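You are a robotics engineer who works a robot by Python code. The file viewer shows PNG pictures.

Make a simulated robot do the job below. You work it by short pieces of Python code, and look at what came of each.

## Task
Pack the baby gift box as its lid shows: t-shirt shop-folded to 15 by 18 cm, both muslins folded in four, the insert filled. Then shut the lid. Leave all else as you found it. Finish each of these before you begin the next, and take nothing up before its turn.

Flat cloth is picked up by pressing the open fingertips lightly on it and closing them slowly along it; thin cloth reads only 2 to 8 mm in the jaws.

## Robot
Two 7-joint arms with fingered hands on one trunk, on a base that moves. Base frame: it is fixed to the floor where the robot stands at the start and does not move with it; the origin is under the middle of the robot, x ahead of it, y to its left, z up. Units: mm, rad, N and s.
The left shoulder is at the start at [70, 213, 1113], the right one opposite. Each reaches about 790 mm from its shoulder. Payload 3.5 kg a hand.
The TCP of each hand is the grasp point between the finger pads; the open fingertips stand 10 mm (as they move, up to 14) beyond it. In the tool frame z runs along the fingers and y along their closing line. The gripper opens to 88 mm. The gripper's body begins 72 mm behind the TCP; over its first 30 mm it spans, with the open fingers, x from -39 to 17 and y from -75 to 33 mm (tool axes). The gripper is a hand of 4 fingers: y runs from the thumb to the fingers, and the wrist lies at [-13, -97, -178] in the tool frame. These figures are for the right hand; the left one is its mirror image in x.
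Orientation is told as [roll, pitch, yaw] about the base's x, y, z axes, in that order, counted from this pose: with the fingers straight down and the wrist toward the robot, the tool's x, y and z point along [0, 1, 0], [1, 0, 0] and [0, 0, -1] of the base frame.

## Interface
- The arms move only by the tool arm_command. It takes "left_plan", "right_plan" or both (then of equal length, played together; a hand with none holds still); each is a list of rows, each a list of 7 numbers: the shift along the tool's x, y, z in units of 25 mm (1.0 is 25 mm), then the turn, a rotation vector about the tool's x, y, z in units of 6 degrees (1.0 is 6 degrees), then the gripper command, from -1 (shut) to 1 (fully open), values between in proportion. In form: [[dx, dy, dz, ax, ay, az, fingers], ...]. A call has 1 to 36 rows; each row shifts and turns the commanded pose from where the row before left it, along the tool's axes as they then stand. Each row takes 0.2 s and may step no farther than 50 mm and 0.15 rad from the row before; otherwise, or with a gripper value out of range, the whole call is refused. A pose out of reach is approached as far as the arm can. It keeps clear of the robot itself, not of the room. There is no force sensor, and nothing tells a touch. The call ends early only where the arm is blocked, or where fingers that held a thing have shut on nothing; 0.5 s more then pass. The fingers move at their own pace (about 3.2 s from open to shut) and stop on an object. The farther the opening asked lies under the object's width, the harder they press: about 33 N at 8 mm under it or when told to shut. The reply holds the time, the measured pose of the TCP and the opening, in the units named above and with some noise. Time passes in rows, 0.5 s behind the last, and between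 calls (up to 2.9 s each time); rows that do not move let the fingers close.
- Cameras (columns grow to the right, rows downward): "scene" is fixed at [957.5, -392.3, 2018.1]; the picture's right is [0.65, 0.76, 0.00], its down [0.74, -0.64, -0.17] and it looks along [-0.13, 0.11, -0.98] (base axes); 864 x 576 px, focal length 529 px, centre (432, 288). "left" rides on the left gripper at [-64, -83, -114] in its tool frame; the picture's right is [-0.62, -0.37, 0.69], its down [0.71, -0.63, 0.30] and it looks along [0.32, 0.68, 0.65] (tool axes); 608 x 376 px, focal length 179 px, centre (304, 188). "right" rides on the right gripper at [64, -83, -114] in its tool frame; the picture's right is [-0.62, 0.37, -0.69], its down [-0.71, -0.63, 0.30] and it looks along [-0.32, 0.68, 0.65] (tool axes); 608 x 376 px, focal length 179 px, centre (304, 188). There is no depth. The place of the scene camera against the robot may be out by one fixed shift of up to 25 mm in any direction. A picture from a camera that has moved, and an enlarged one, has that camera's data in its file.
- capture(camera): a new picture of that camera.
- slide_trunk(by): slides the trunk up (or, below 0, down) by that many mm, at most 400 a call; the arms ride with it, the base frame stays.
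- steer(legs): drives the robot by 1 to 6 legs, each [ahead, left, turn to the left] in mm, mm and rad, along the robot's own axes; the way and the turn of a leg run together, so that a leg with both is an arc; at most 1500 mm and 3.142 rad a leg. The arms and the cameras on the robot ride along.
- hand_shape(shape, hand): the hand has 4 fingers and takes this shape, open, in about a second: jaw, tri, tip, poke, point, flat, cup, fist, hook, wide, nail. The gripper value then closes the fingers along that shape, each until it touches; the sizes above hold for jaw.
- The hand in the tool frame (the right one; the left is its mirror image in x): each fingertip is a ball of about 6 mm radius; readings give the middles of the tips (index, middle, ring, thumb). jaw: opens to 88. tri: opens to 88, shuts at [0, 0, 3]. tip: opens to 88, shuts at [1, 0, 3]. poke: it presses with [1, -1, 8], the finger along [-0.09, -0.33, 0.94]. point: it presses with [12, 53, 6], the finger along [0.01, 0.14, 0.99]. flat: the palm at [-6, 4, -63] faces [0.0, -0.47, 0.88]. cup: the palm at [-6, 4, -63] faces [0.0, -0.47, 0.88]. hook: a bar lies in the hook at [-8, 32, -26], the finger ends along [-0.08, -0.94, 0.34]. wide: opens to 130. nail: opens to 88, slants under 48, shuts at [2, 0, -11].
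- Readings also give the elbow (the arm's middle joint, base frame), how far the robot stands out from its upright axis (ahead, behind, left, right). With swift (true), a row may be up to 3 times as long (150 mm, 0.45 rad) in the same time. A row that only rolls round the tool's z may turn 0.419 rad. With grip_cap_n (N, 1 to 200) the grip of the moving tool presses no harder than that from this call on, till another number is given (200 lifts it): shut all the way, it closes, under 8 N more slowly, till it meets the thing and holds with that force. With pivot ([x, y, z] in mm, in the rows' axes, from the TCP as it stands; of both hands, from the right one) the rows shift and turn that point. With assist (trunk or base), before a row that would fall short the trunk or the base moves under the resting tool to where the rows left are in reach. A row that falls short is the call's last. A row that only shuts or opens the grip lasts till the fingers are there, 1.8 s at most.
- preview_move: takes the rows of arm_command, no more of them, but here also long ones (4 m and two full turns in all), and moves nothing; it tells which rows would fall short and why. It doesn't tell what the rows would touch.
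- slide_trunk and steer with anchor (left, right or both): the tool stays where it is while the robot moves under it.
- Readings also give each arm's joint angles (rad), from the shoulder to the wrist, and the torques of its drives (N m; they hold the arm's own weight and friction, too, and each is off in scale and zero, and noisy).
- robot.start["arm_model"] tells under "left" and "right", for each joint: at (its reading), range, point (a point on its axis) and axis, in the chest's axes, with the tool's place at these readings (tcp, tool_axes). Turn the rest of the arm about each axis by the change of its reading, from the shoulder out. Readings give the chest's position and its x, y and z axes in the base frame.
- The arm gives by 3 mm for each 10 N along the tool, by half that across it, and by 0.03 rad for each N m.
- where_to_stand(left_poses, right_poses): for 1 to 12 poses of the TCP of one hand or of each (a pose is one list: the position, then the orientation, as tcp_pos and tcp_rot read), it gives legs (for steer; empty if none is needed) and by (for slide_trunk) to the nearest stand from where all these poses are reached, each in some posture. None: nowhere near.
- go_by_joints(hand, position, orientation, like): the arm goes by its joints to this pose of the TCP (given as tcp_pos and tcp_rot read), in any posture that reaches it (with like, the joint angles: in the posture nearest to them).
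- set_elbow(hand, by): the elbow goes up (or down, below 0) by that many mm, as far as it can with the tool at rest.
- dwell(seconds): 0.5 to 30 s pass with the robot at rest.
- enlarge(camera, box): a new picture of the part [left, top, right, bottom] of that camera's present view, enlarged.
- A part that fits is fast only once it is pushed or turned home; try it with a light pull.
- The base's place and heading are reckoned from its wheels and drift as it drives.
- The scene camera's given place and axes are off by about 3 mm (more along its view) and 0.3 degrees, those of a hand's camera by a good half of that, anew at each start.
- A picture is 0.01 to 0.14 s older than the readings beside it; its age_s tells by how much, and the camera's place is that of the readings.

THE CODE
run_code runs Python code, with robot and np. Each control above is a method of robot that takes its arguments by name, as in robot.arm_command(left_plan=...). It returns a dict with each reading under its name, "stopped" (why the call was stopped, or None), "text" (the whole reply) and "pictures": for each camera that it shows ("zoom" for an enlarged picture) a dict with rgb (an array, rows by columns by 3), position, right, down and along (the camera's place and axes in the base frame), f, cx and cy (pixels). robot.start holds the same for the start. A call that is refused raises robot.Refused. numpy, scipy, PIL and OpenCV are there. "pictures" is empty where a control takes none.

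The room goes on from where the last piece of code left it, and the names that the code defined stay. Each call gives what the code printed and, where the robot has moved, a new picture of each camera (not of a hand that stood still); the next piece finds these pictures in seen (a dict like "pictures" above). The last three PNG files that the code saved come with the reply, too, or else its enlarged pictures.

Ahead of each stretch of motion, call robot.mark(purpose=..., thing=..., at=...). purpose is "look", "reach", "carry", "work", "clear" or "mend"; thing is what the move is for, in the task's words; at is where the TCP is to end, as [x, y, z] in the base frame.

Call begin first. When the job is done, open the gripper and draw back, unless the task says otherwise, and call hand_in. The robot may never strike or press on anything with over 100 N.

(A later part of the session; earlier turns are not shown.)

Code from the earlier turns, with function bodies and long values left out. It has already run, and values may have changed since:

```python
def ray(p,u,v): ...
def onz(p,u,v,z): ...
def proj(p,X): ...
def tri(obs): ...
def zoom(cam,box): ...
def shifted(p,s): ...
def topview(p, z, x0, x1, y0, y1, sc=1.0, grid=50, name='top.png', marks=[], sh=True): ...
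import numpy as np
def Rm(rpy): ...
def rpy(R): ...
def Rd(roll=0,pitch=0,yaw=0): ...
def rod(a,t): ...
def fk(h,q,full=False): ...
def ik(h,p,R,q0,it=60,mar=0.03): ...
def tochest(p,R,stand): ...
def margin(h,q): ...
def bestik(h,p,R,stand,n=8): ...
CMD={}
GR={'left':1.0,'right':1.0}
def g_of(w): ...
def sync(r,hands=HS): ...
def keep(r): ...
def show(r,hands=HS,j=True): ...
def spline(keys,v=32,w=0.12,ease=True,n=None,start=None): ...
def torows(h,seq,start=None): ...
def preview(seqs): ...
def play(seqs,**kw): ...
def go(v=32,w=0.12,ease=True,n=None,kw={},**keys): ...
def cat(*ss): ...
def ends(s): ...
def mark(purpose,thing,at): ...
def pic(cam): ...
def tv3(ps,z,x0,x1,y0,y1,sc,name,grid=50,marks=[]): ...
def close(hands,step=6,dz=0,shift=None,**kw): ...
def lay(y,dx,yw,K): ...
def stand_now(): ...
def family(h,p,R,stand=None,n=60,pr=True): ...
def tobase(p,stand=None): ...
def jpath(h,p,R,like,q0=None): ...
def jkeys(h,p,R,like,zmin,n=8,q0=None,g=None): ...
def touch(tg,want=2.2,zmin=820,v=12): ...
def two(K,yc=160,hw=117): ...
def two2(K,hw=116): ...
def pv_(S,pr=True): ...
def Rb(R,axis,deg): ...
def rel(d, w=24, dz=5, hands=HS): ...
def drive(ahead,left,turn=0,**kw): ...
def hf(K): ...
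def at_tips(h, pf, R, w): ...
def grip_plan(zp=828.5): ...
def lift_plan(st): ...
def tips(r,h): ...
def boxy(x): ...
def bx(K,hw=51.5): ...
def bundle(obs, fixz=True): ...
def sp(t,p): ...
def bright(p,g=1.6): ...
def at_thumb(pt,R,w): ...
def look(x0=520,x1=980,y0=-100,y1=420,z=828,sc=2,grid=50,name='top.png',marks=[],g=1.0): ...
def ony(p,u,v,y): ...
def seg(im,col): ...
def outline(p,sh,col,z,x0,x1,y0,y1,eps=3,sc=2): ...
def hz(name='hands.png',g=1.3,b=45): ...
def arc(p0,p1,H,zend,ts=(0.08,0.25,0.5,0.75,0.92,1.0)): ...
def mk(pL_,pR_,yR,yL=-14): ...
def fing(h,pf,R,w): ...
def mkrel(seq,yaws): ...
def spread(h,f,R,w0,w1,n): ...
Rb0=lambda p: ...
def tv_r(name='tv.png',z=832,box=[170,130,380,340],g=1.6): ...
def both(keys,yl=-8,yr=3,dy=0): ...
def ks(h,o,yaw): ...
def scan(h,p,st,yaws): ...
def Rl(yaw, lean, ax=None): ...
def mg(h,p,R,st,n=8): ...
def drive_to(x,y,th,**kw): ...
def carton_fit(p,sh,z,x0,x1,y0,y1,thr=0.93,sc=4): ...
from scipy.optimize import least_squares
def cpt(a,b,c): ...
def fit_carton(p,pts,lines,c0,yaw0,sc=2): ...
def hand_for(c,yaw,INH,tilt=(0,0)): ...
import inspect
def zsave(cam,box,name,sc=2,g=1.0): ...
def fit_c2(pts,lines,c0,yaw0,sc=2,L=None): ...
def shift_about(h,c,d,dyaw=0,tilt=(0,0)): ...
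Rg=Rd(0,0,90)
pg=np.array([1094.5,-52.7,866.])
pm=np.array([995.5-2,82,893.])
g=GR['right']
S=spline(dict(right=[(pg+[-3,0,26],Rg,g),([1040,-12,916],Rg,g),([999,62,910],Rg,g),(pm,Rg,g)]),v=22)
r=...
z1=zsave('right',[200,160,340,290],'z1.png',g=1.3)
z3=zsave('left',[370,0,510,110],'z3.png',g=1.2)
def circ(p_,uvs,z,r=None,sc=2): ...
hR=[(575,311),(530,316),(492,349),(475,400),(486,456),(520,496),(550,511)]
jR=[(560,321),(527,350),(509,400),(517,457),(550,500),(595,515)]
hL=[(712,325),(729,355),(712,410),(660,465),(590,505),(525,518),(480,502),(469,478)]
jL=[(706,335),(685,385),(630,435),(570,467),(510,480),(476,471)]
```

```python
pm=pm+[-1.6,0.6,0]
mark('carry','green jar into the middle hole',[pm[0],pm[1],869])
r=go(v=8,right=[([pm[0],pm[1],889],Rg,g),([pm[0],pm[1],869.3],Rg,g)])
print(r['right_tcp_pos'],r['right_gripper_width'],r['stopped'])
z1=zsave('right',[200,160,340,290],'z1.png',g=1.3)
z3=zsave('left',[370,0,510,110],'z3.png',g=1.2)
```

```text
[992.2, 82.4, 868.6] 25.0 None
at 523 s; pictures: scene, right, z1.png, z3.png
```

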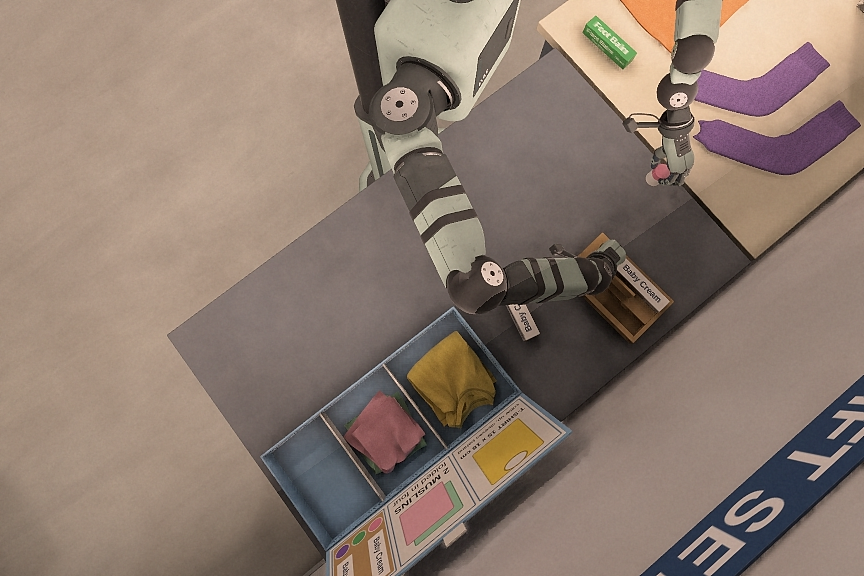

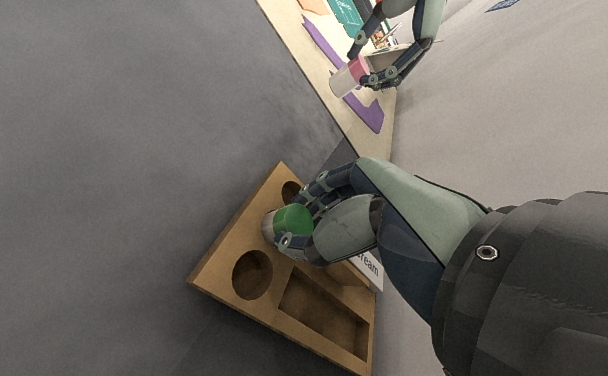

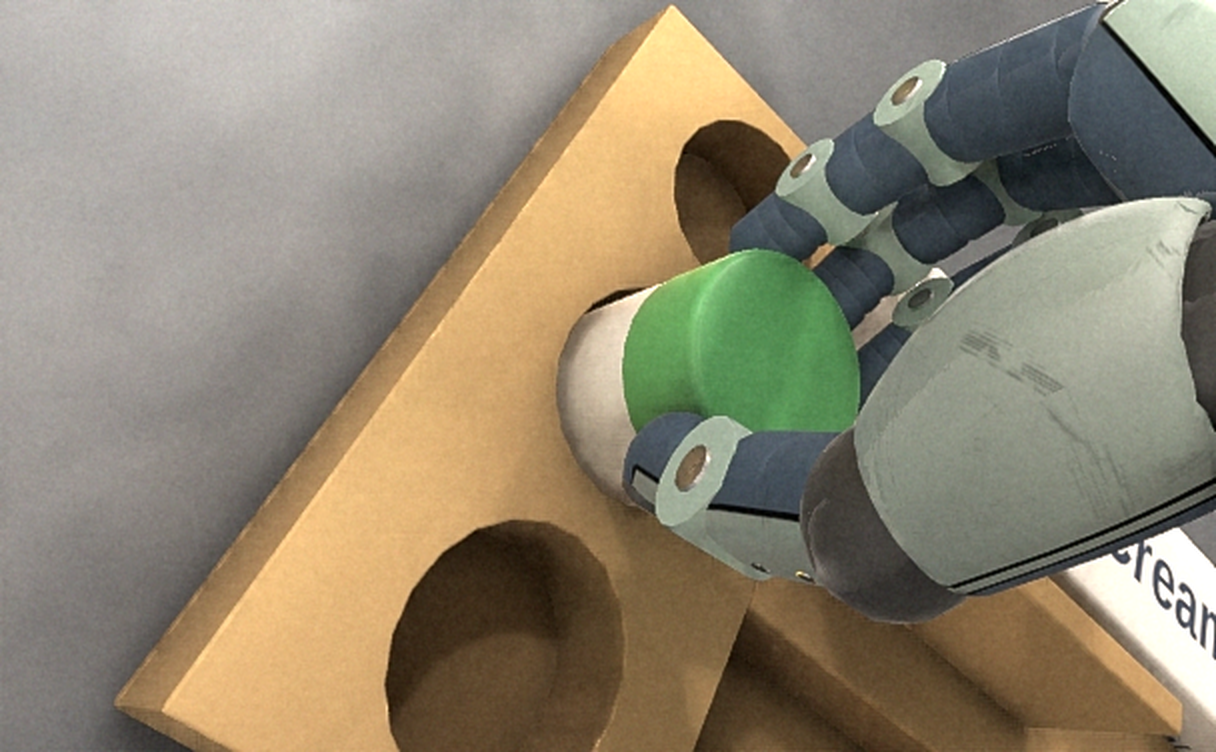

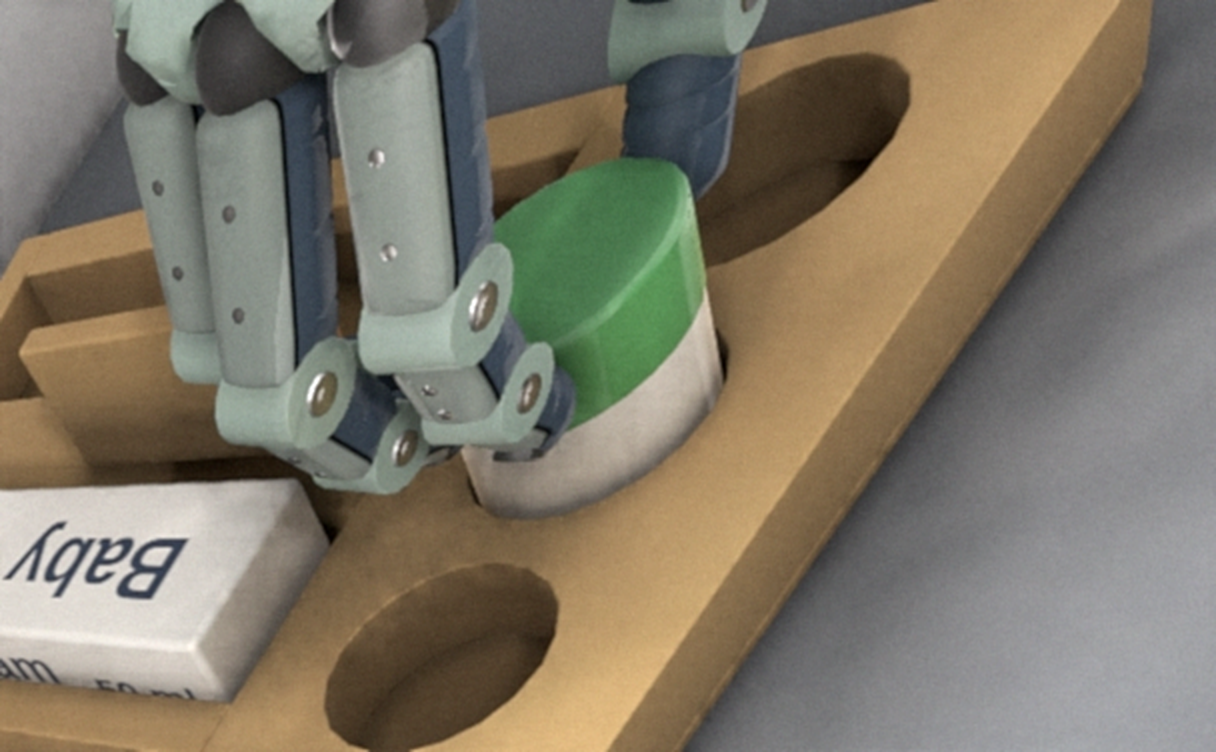

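```python
z1=zsave('right',[320,10,450,110],'z1.png',g=1.0)
st=stand_now()
for yaw in (30,45,60,75,90,105,120): print(yaw,mg('right',np.array([768,-149.5,866]),Rd(0,0,yaw),st),mg('right',np.array([768,-149.5,910]),Rd(0,0,yaw),st),mg('right',np.array([998,38,868]),Rd(0,0,yaw),st))
for yaw in (-90,-60,-45,-30,-10,10,30,45,60): print('L',yaw,mg('left',np.array([992,130,868]),Rd(0,0,yaw),st))
print(tips(r,'left'))
a=look(700,820,-220,-100,z=872,sc=5,grid=10,g=1.3)
```

```text
30 -0.38 -0.68 0.57
45 -0.22 -0.49 0.62
60 -0.06 -0.31 0.69
75 0.07 -0.14 0.79
90 0.14 0.04 0.79
105 0.2 0.1 0.91
120 0.25 0.15 0.73
L -90 0.19
L -60 0.45
L -45 0.45
L -30 0.21
L -10 0.26
L 10 0.17
L 30 0.22
L 45 0.03
L 60 0.08
[[951.4 291.9 927.3]
 [957.  304.5 927.6]
 [953.4 320.4 930.3]
 [917.6 302.7 928.1]]
at 523 s; pictures: z1.png, top.png
```

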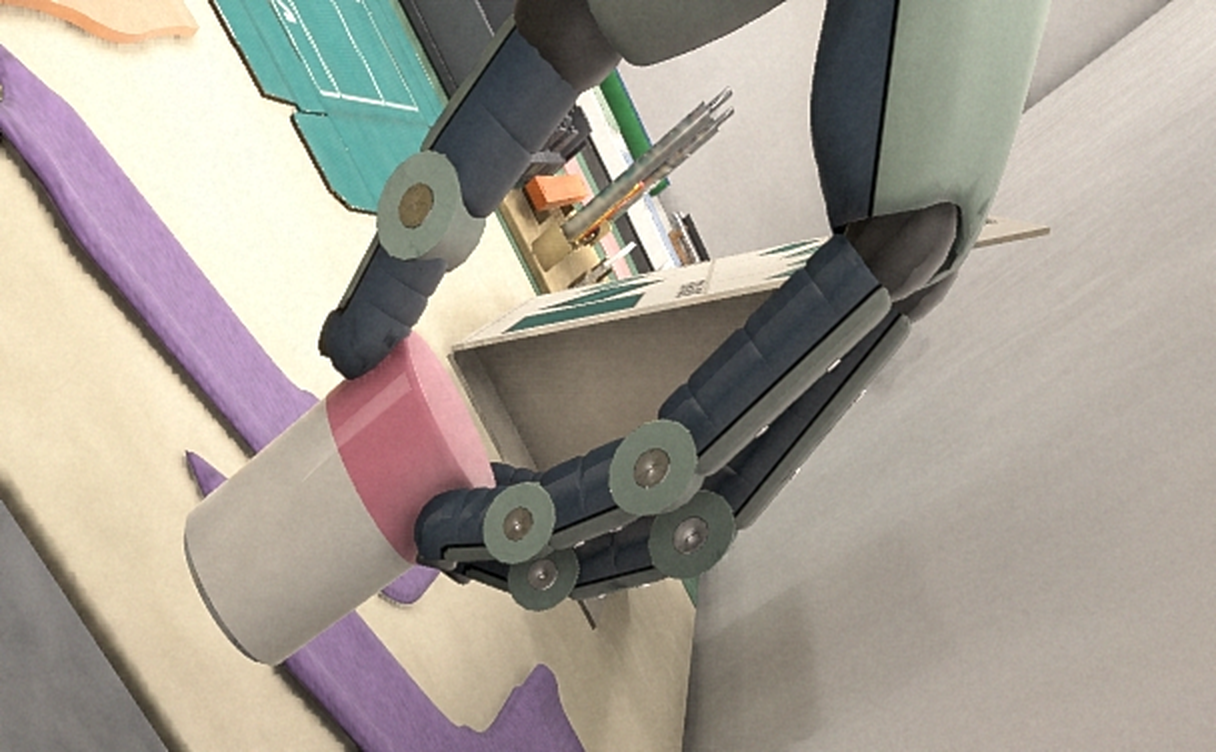

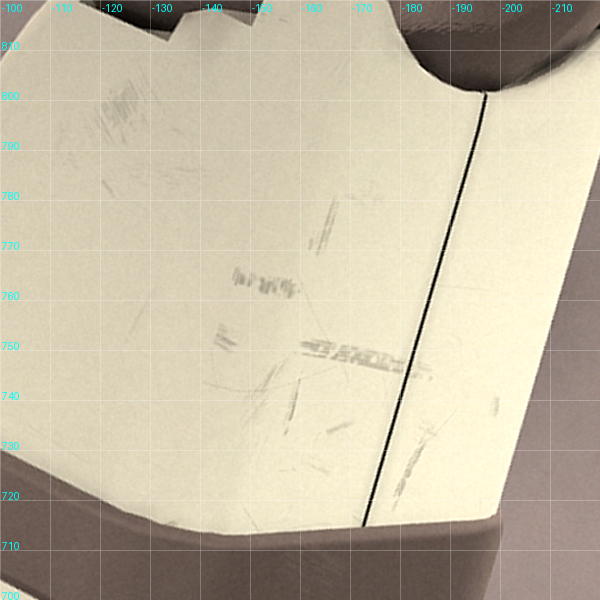

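```python
p,R=CMD['right'];pL,RL=CMD['left'];gl=GR['left']
mark('clear','green jar',p+[0,0,30])
r=go(n=3,right=[(p,R,g_of(44))])
Rp=Rd(0,0,118);pp=np.array([768,-149.5,866.])+2*Rp[:,0]
Rk=Rd(0,0,-20);pk=np.array([993,131,893.])-2*Rk[:,0]
mark('reach','purple jar (left hand: pink jar to the left hole)',pp+[0,0,32])
S=spline(dict(right=[(p+[-2,-2,28],R,g_of(46)),(p+[-50,-50,50],Rd(0,0,96),g_of(52)),([850,-80,918],Rd(0,0,108),g_of(58)),(pp+[12,10,42],Rd(0,0,117),g_of(60)),(pp+[0,0,30],Rp,g_of(60))],
 left=[(pL,RL,gl),(pL+[4,-10,0],RL,gl),([970,205,922],Rd(0,0,-15),gl),(pk+[-2,8,10],Rk,gl),(pk,Rk,gl)]),v=28)
if pv_(S): r=play(S)
print(r['right_tcp_pos'],r['left_tcp_pos'],r['left_gripper_width'],r['stopped'])
pr=pic('right');topview(bright(pr,1.3),872,710,830,-210,-90,5,grid=10,name='t.png',sh=False)
z3=zsave('left',[270,160,410,290],'z3.png',g=1.2)
```

```text
15 rows: every row is in reach
[767.0, -150.6, 895.1] [992.5, 129.0, 893.5] 24.1 None
at 529 s; pictures: scene, right, left, t.png, z3.png
```

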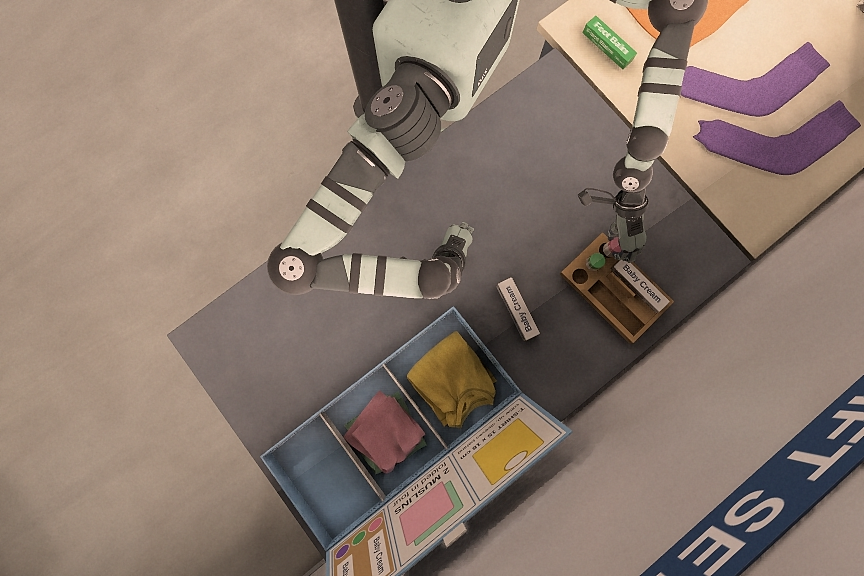

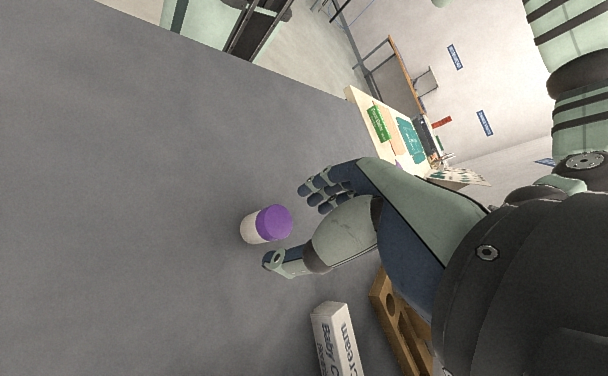

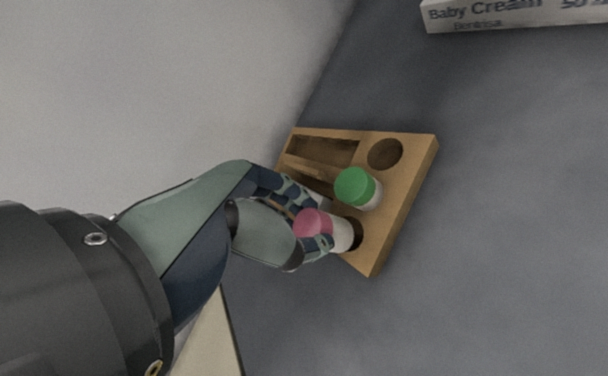

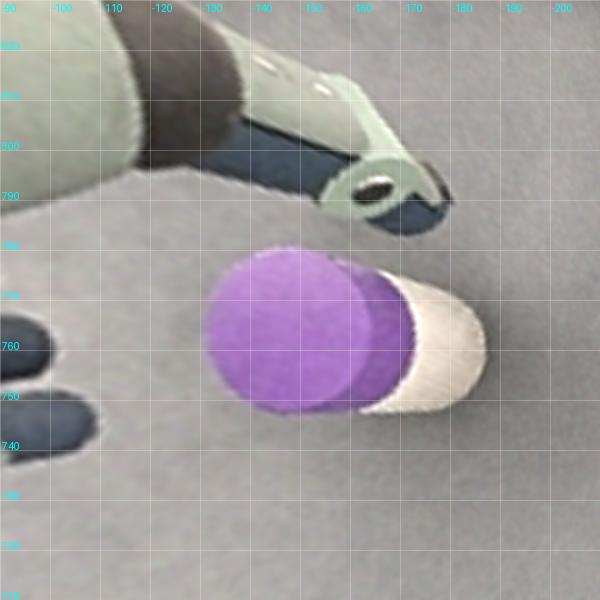

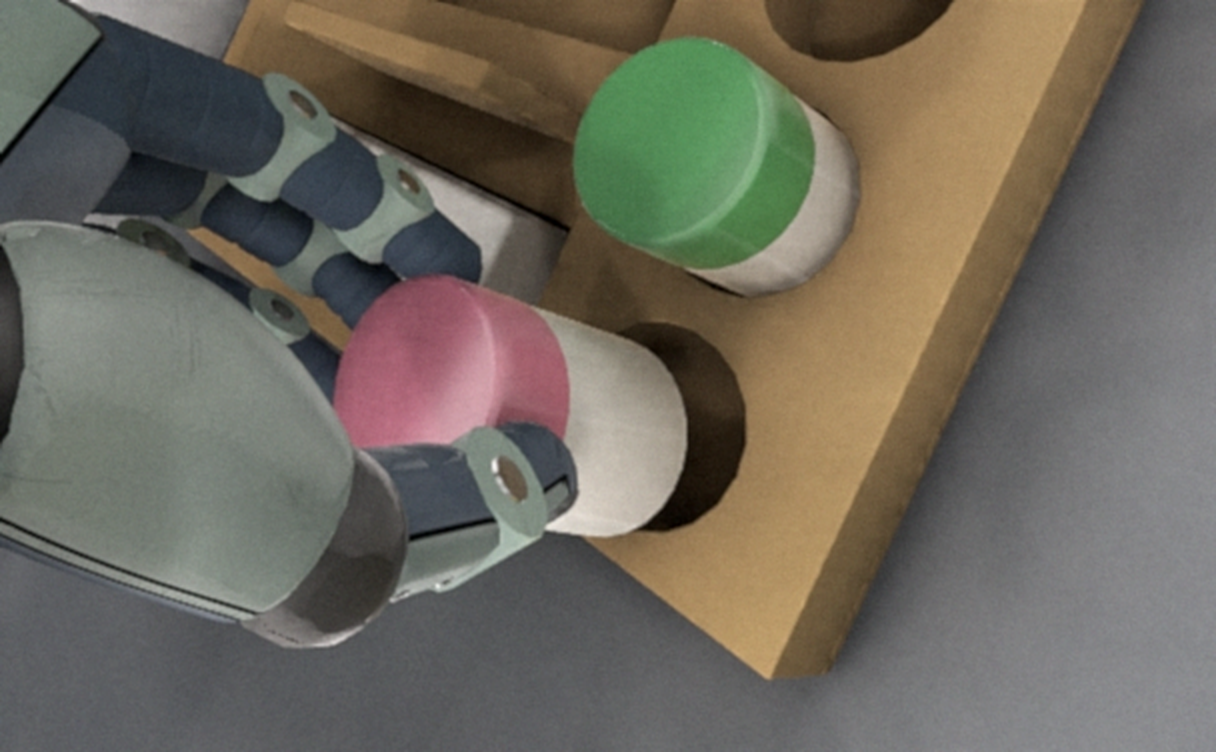

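```python
hL=[(622,331),(660,322),(705,338),(735,378),(746,425),(734,480),(700,519),(665,531)]
jL=[(640,345),(672,375),(687,425),(676,478),(645,522),(610,535)]
for z in (839.5,841.5,843.5,845.5): print(z,'hole',circ(z3,hL,z))
for z in (847,849,851,853): print(z,'jar',circ(z3,jL,z))
print('green top',circ(z3,[(574,160),(590,105),(635,55),(690,37),(740,60),(763,120),(745,185),(700,225),(650,240),(600,222)],874.5))
print('pink top',circ(z3,[(335,395),(352,330),(395,285),(440,276),(478,305),(494,360),(488,410)],899.5))
a=look(940,1060,10,190,z=841.5,sc=5,grid=10,g=1.3)
```

```text
839.5 hole (array([991.1, 131.9,  18.5]), np.float64(0.19))
841.5 hole (array([989.9, 131.5,  18.3]), np.float64(0.18))
843.5 hole (array([988.7, 131.1,  18. ]), np.float64(0.18))
845.5 hole (array([987.5, 130.7,  17.8]), np.float64(0.18))
847 jar (array([994.7, 137.1,  17.4]), np.float64(0.29))
849 jar (array([993.4, 136.6,  17.2]), np.float64(0.28))
851 jar (array([992.1, 136.1,  17. ]), np.float64(0.28))
853 jar (array([990.8, 135.6,  16.7]), np.float64(0.28))
green top (array([992. ,  86.7,  16.6]), np.float64(0.28))
pink top (array([992.2, 135.4,  15.7]), np.float64(0.21))
at 529 s; pictures: top.png
```

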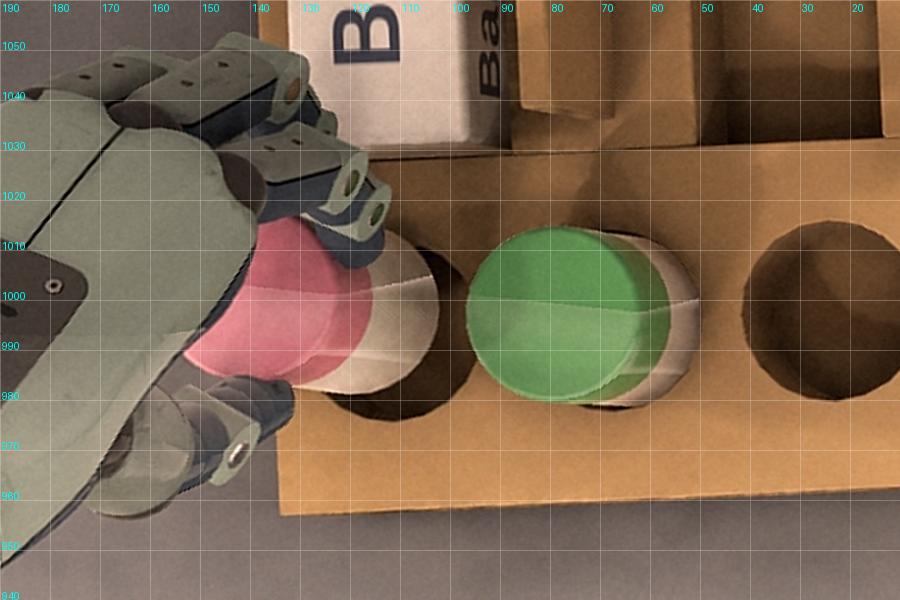

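```python
pp=np.array([764.3,-148,866.])+2*Rp[:,0]
pk2=pk+[-3.5,-4.3,0]
mark('carry','pink jar into the left hole (right hand: down to the purple jar)',[pk2[0],pk2[1],869])
S=spline(dict(right=[(pp+[1,0,20],Rp,g_of(56)),(pp+[0,0,10],Rp,g_of(52)),(pp,Rp,g_of(46))],left=[(pk2+[0,0,-3],Rk,gl),(pk2+[0,0,-12],Rk,gl),(pk2+[0,0,-24.3],Rk,gl)]),v=7)
if pv_(S): r=play(S)
print(r['right_tcp_pos'],r['left_tcp_pos'],r['left_gripper_width'],r['stopped'])
z3=zsave('left',[270,160,410,290],'z3.png',g=1.2)
z1=zsave('right',[220,150,360,290],'z1.png',g=1.0)
```

```text
7 rows: every row is in reach
[763.0, -149.5, 865.1] [988.9, 124.5, 870.5] 24.2 None
at 531 s; pictures: scene, right, left, z3.png, z1.png
```

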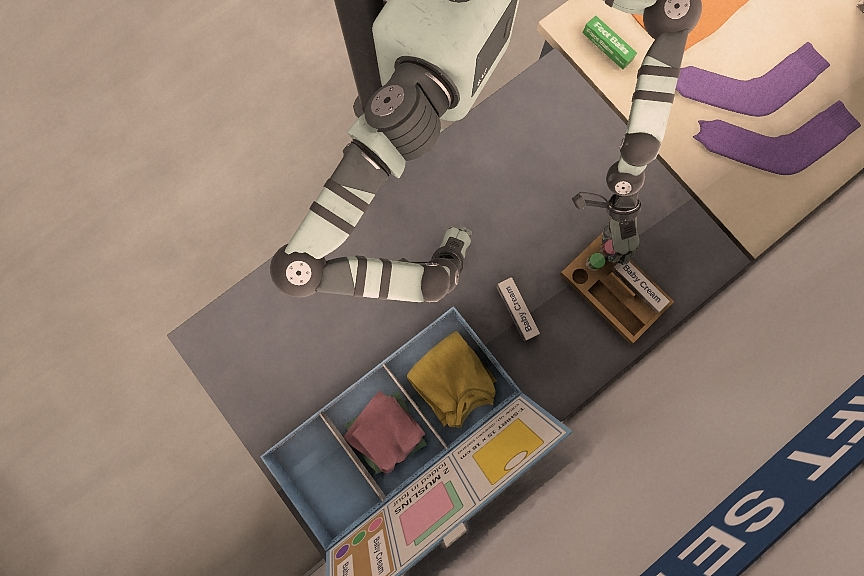

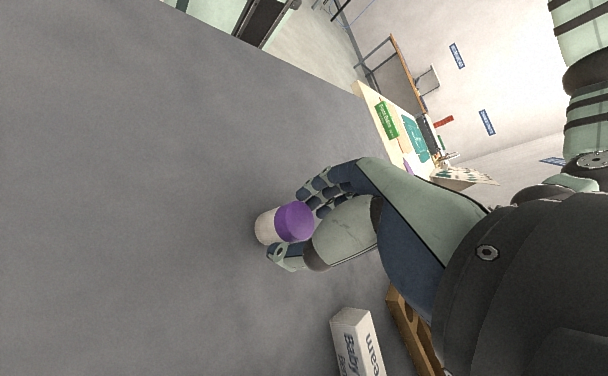

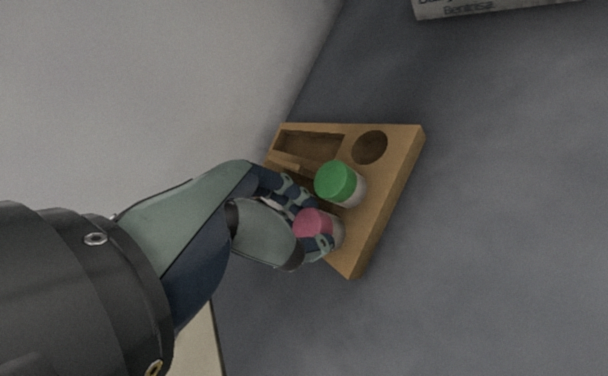

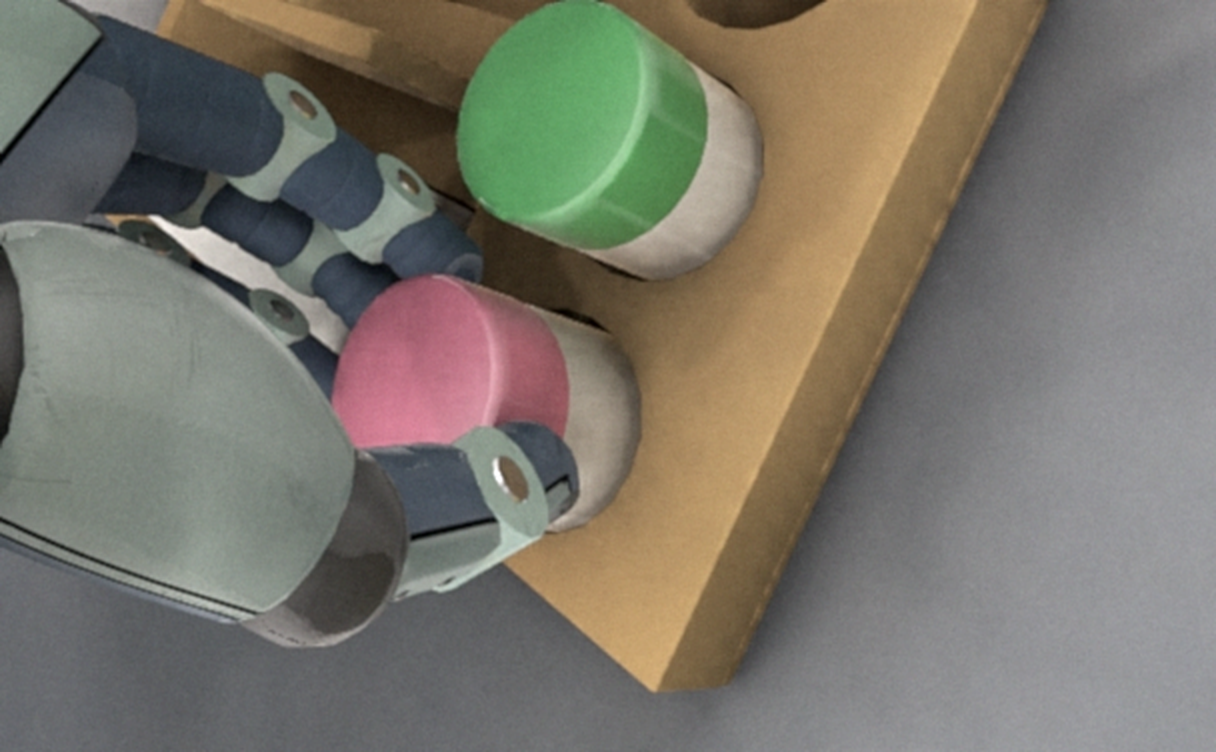

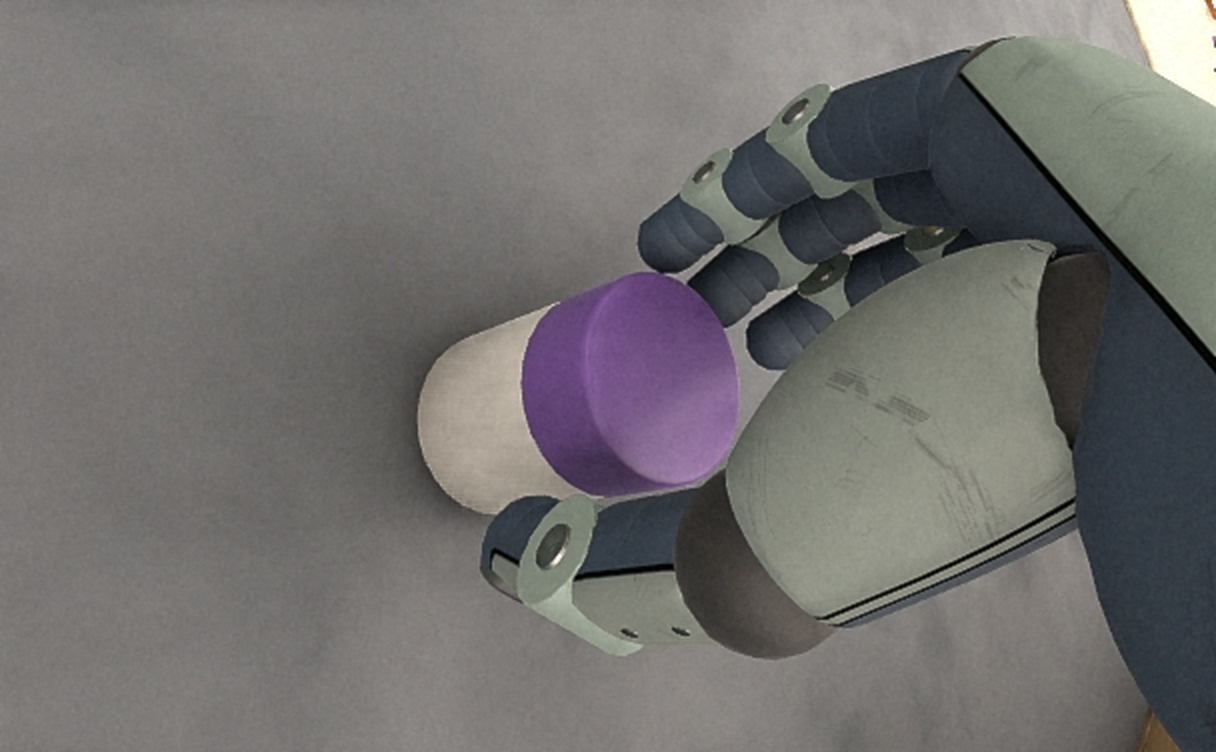

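```python
pL,RL=CMD['left'];p,R=CMD['right']
mark('reach','purple jar (left hand lets go of the pink jar)',p)
r=go(n=1,right=[(p,R,g_of(20))],left=[(pL,RL,g_of(42))])
print(r['right_gripper_width'],r['left_gripper_width'],tips(r,'right'))
assert 22<r['right_gripper_width']<28 and r['left_gripper_width']>38
g=GR['right'];Rq=Rd(0,0,30);pq=np.array([997.5,38.4,893.])+3*Rq[:,0]
mark('carry','purple jar into the right hole',pq)
g2=g_of(42)
S=spline(dict(right=[(p+[6,4,24],Rd(0,0,116),g),([845,-85,922],Rd(0,0,88),g),([940,-10,925],Rd(0,0,48),g),(pq+[-6,-6,14],Rd(0,0,32),g),(pq,Rq,g)],
 left=[(pL+[0,0,26],RL,g2),(pL+[-12,45,55],RL,g2),([955,240,932],Rd(0,0,-15),g2),([938,292,930],Rd(0,0,-10),g2),([935,300,930],Rd(0,0,-10),g2)]),v=26)
if pv_(S): r=play(S)
print(r['right_tcp_pos'],r['right_gripper_width'],r['stopped'])
z1=zsave('right',[200,160,340,290],'z1.png',g=1.1)
z3=zsave('left',[390,0,530,110],'z3.png',g=1.2)
```

```text
24.2 42.6 [[ 749.9 -133.7  863.3]
 [ 761.3 -127.   863.1]
 [ 776.5 -125.2  864.7]
 [ 772.  -165.5  863. ]]
16 rows: every row is in reach
[997.1, 41.2, 892.5] 25.9 None
at 536 s; pictures: scene, right, left, z1.png, z3.png
```

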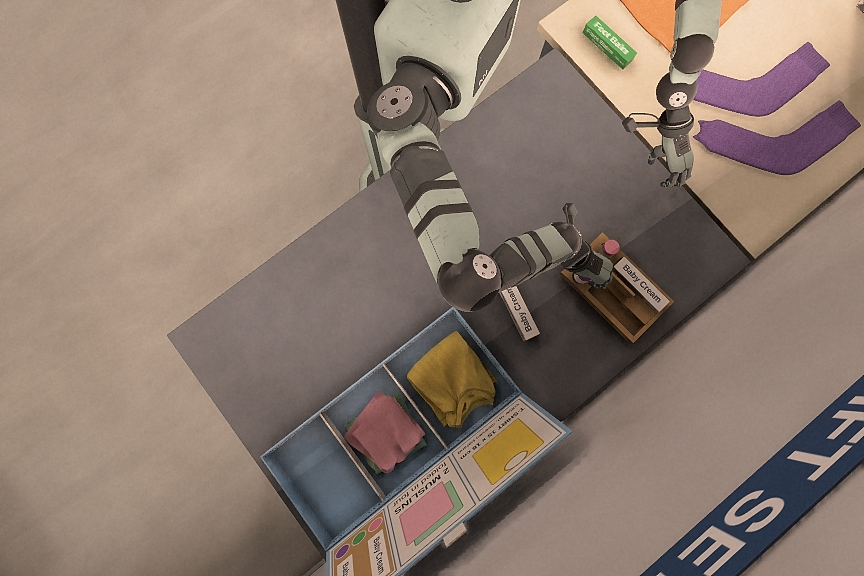

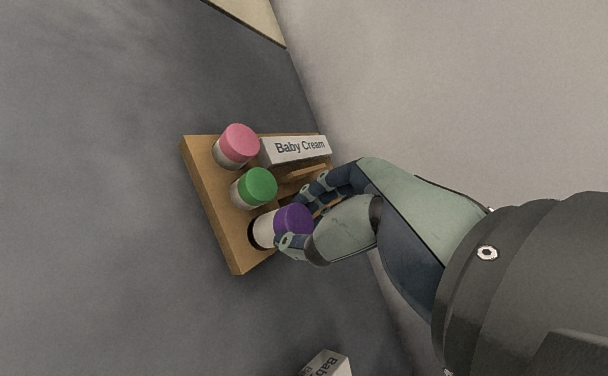

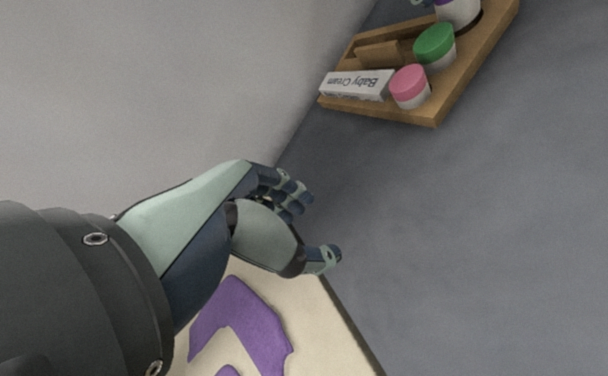

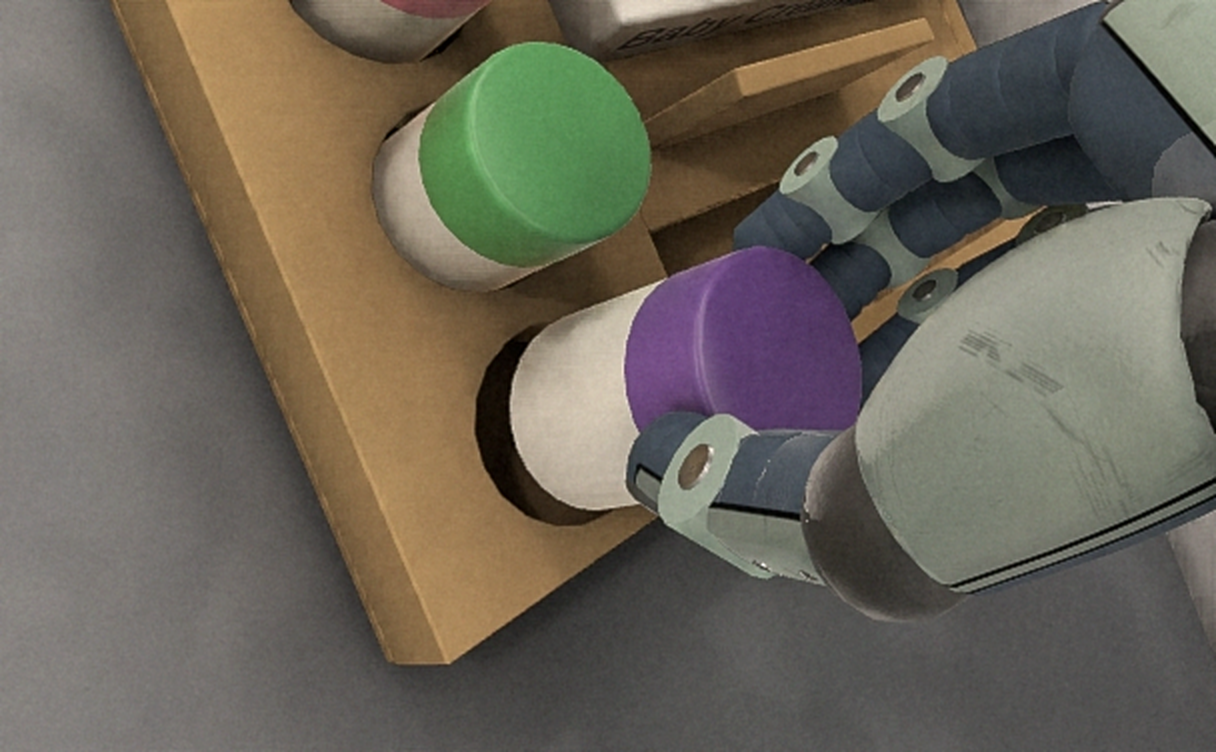

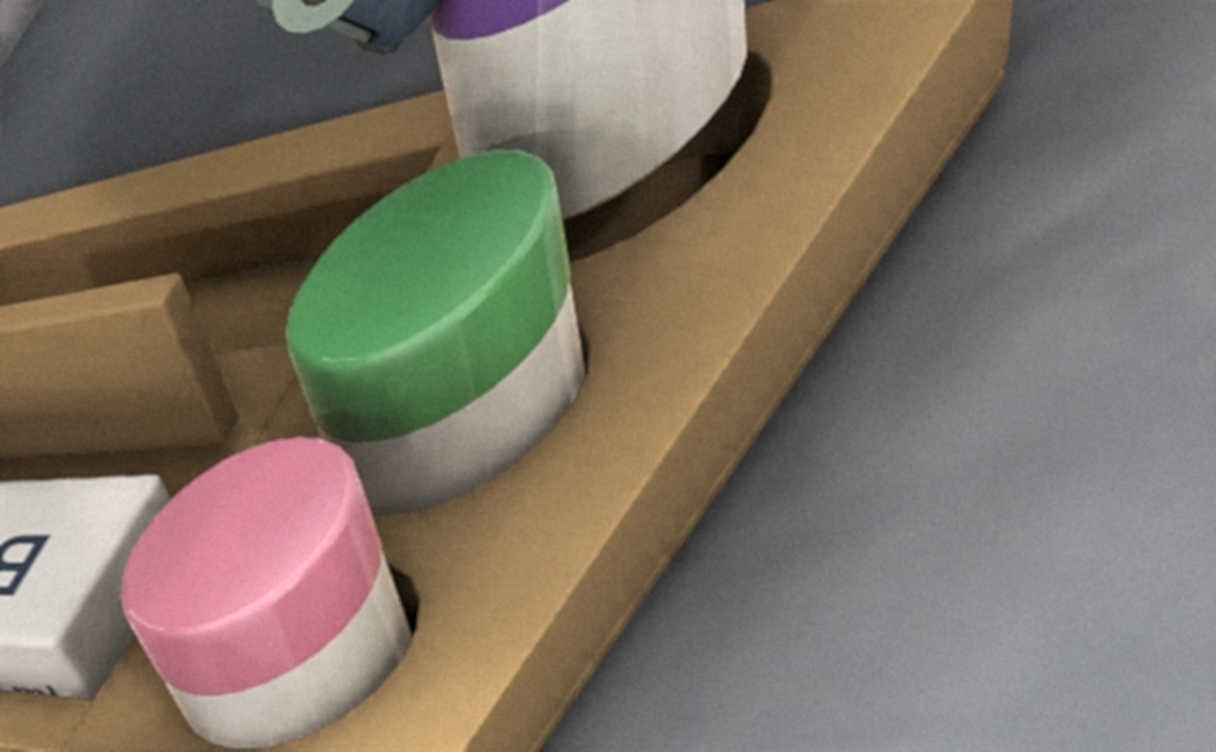

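```python
hR=[(540,324),(510,338),(484,372),(475,420),(485,470),(515,508),(555,525),(590,522)]
jR=[(560,320),(527,350),(510,400),(519,455),(552,497),(595,510)]
print('R cam hole',circ(z1,hR,841.5))
for z in (846,848,850): print(z,'jar',circ(z1,jR,z),circ(z1,jR,z,16))
hL=[(752,52),(771,80),(757,125),(712,182),(650,226),(580,257)]
jL=[(746,60),(725,108),(675,155),(620,195),(570,217)]
print('L cam hole',circ(z3,hL,845.5,17.8))
for z in (850,852,854): print(z,'jar',circ(z3,jL,z,16.7))
```

```text
R cam hole (array([997.1,  38.7,  18. ]), np.float64(0.19))
846 jar (array([1000.4,   38.6,   17.2]), np.float64(0.1)) (array([999. ,  38.9,  16. ]), np.float64(0.95))
848 jar (array([999.1,  38.8,  16.9]), np.float64(0.1)) (array([997.9,  39.1,  16. ]), np.float64(0.78))
850 jar (array([997.7,  39. ,  16.7]), np.float64(0.1)) (array([996.8,  39.2,  16. ]), np.float64(0.62))
L cam hole (array([995.9,  44.3,  17.8]), np.float64(0.38))
850 jar (array([998.9,  42.1,  16.7]), np.float64(0.33))
852 jar (array([997.4,  44.2,  16.7]), np.float64(0.34))
854 jar (array([996. ,  46.3,  16.7]), np.float64(0.36))
at 536 s; pictures: none, as the robot has not moved
```

```python
pq2=pq+[-1.5,0,0]
mark('carry','purple jar into the right hole',[pq2[0],pq2[1],869])
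r=go(v=8,right=[(pq2+[0,0,-4],Rq,g),(pq2+[0,0,-24],Rq,g)])
print(r['right_tcp_pos'],r['right_gripper_width'],r['stopped'],r['right_joint angles'])
z1=zsave('right',[200,160,340,290],'z1.png',g=1.1)
st=stand_now()
cB=np.array([962.5,-121.5]);dB=np.array([np.cos(np.radians(165.9)),np.sin(np.radians(165.9))])
dS=np.array([np.cos(np.radians(3.3)),np.sin(np.radians(3.3))]);cS=np.array([1102.5,51.5])
for lean in (0,6,12):
    Rpk=Rl(-104.1,lean,-dB);Rpl=Rl(93.3,lean,-dS)
    for z in (845.5,900):
        print(lean,z,mg('right',np.r_[cB+24*dB,z],Rpk,st),mg('right',np.r_[cS+24*dS,z+3],Rpl,st))
```

```text
[994.8, 41.4, 868.5] 25.9 None [1.819, 0.744, 0.782, 1.981, 0.508, 0.581, -0.744]
0 845.5 0.49 0.59
0 900 0.47 0.67
6 845.5 0.5 0.79
6 900 0.22 0.4
12 845.5 0.51 0.96
12 900 0.07 0.96
at 538 s; pictures: scene, right, z1.png
```

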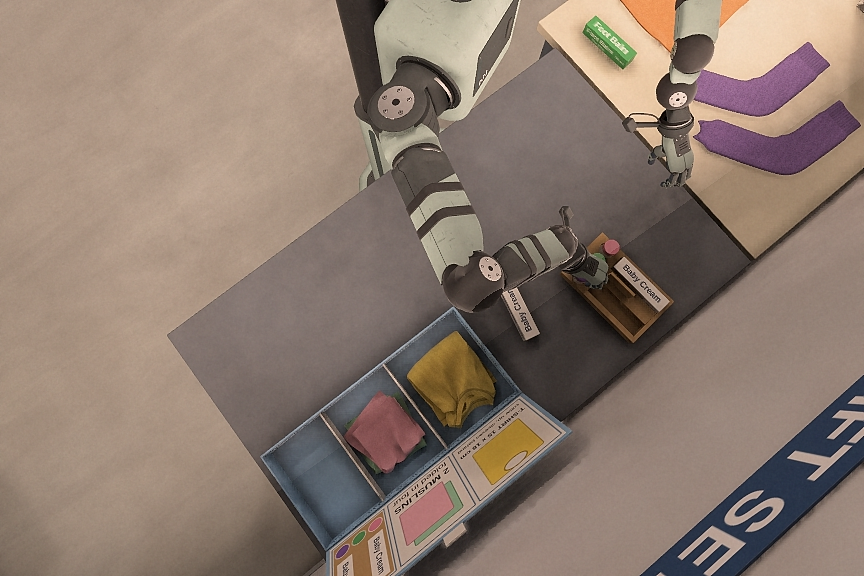

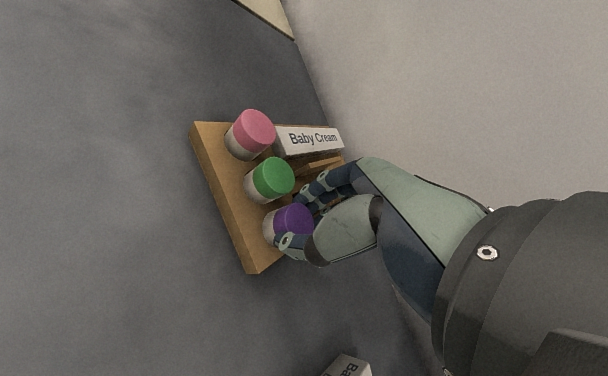

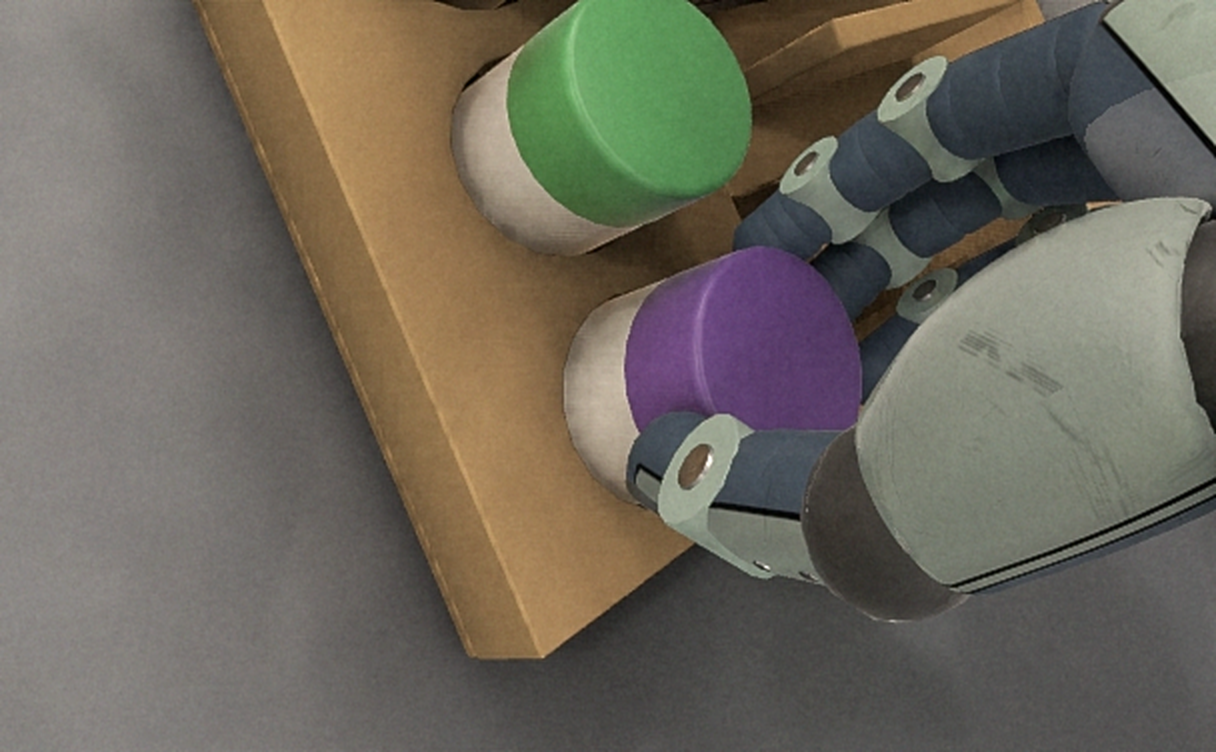

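```python
p,R=CMD['right']
RB=Rd(0,0,-104.1);pB=np.r_[cB+27*dB,845.5]
RS=Rd(0,0,93.3);pS=np.r_[cS+27*dS,850]
K1=[(p+[0,0,28],R,g_of(42)),(p+[-8,-35,48],Rd(0,0,2),g_of(48)),([962,-65,912],Rd(0,0,-55),g_of(56)),(pB+[2,8,52],Rd(0,0,-98),g_of(62)),(pB+[0,0,36],RB,g_of(62))]
S1=spline(dict(right=K1),v=26,w=0.14)
K2=[(pB,RB,g_of(20))]
K3=[(pB+[0,0,30],RB,g_of(20)),(pB+[25,10,75],Rd(0,0,-70),g_of(20)),([1030,-70,930],Rd(0,0,0),g_of(20)),([1105,10,925],Rd(0,0,70),g_of(20)),(pS+[0,0,42],RS,g_of(20))]
S=spline(dict(right=K1+K2+K3),v=26,w=0.14)
pv_(S1);pv_(S)
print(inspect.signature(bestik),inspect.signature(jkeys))
print([ (j['range']) for j in robot.start['arm_model']['right']['joints']] if 'joints' in robot.start['arm_model']['right'] else robot.start['arm_model']['right'].keys())
print(bestik('right',pB,RB,st,30));print(bestik('right',pS,RS,st,30))
```

```text
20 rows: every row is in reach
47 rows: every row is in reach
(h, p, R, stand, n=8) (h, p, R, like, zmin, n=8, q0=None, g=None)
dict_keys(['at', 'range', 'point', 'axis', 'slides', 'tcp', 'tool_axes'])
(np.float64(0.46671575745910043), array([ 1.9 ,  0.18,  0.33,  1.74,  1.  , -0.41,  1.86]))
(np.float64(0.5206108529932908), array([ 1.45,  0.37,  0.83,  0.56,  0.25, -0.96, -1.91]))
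at 538 s; pictures: scene
```

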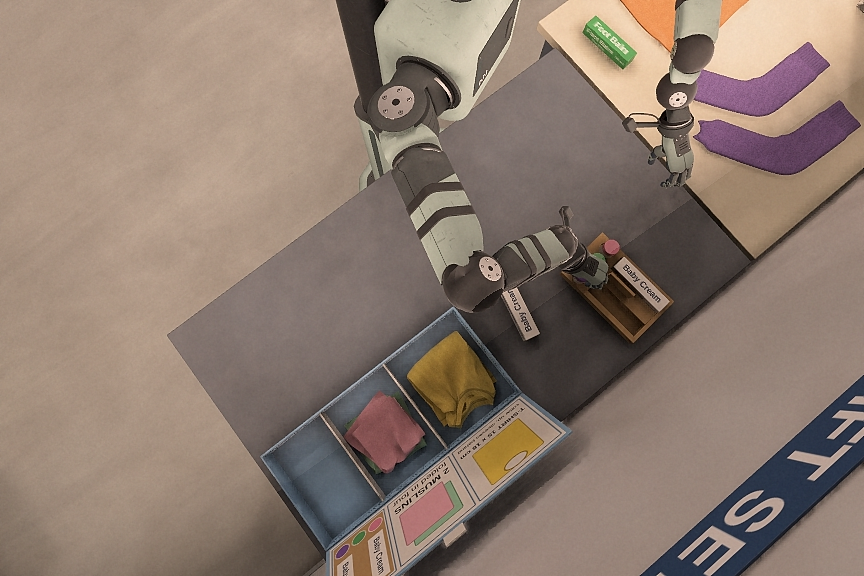

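```python
mark('clear','purple jar',p+[0,0,28])
r=go(n=3,right=[(p,R,g_of(42))])
mark('reach','second cream carton',pB+[0,0,36])
S1=spline(dict(right=K1),v=26,w=0.14)
r=play(S1)
print(r['right_tcp_pos'],r['right_gripper_width'],r['stopped'])
pr=pic('right');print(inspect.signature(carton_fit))
topview(bright(pr,1.1),855.5,870,1060,-190,-50,4,grid=10,name='t.png',sh=False)
```

```text
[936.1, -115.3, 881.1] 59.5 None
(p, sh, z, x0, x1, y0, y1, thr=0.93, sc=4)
at 543 s; pictures: scene, right, t.png
```

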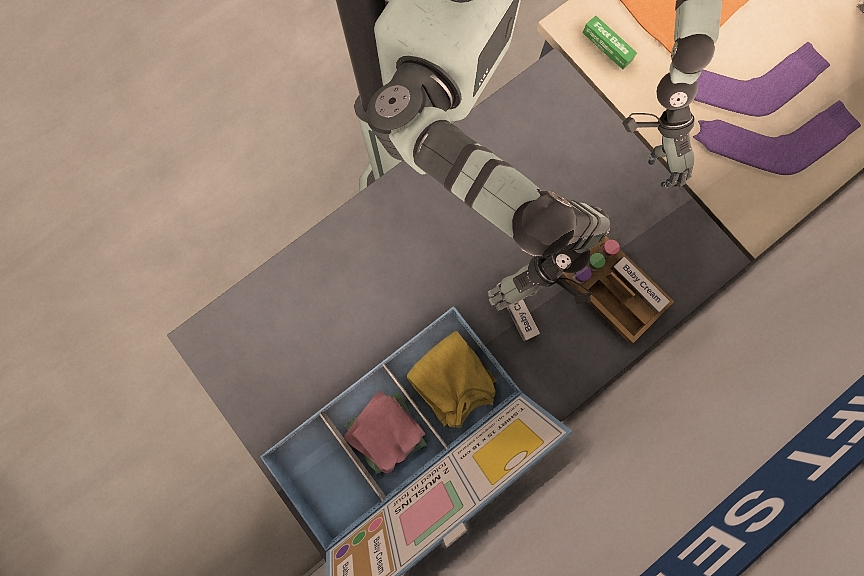

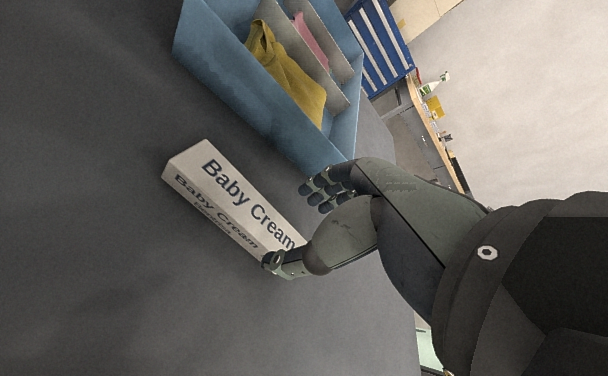

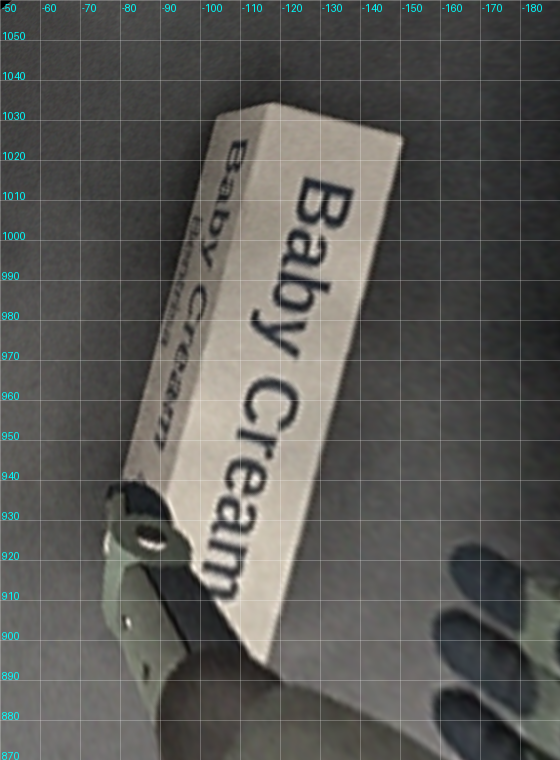

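```python
cB=np.array([963.1,-117]);dB=np.array([np.cos(np.radians(165.4)),np.sin(np.radians(165.4))])
RB=Rd(0,0,-103);pB=np.r_[cB+26.5*dB,846.]
mark('reach','second cream carton',pB)
r=go(v=12,right=[(pB+[0,0,20],RB,g_of(54)),(pB,RB,g_of(46))])
r=go(n=1,right=[(pB,RB,g_of(18))])
print(r['right_tcp_pos'],r['right_gripper_width'],tips(r,'right'),r['stopped'])
z1=zsave('right',[140,80,360,300],'z1.png',g=1.2)
```

```text
[937.5, -110.1, 845.5] 24.6 [[ 947.6 -131.3  842.3]
 [ 923.8 -127.6  843.9]
 [ 910.4 -125.2  845.6]
 [ 944.1  -89.9  843.6]] None
at 546 s; pictures: scene, right, z1.png
```

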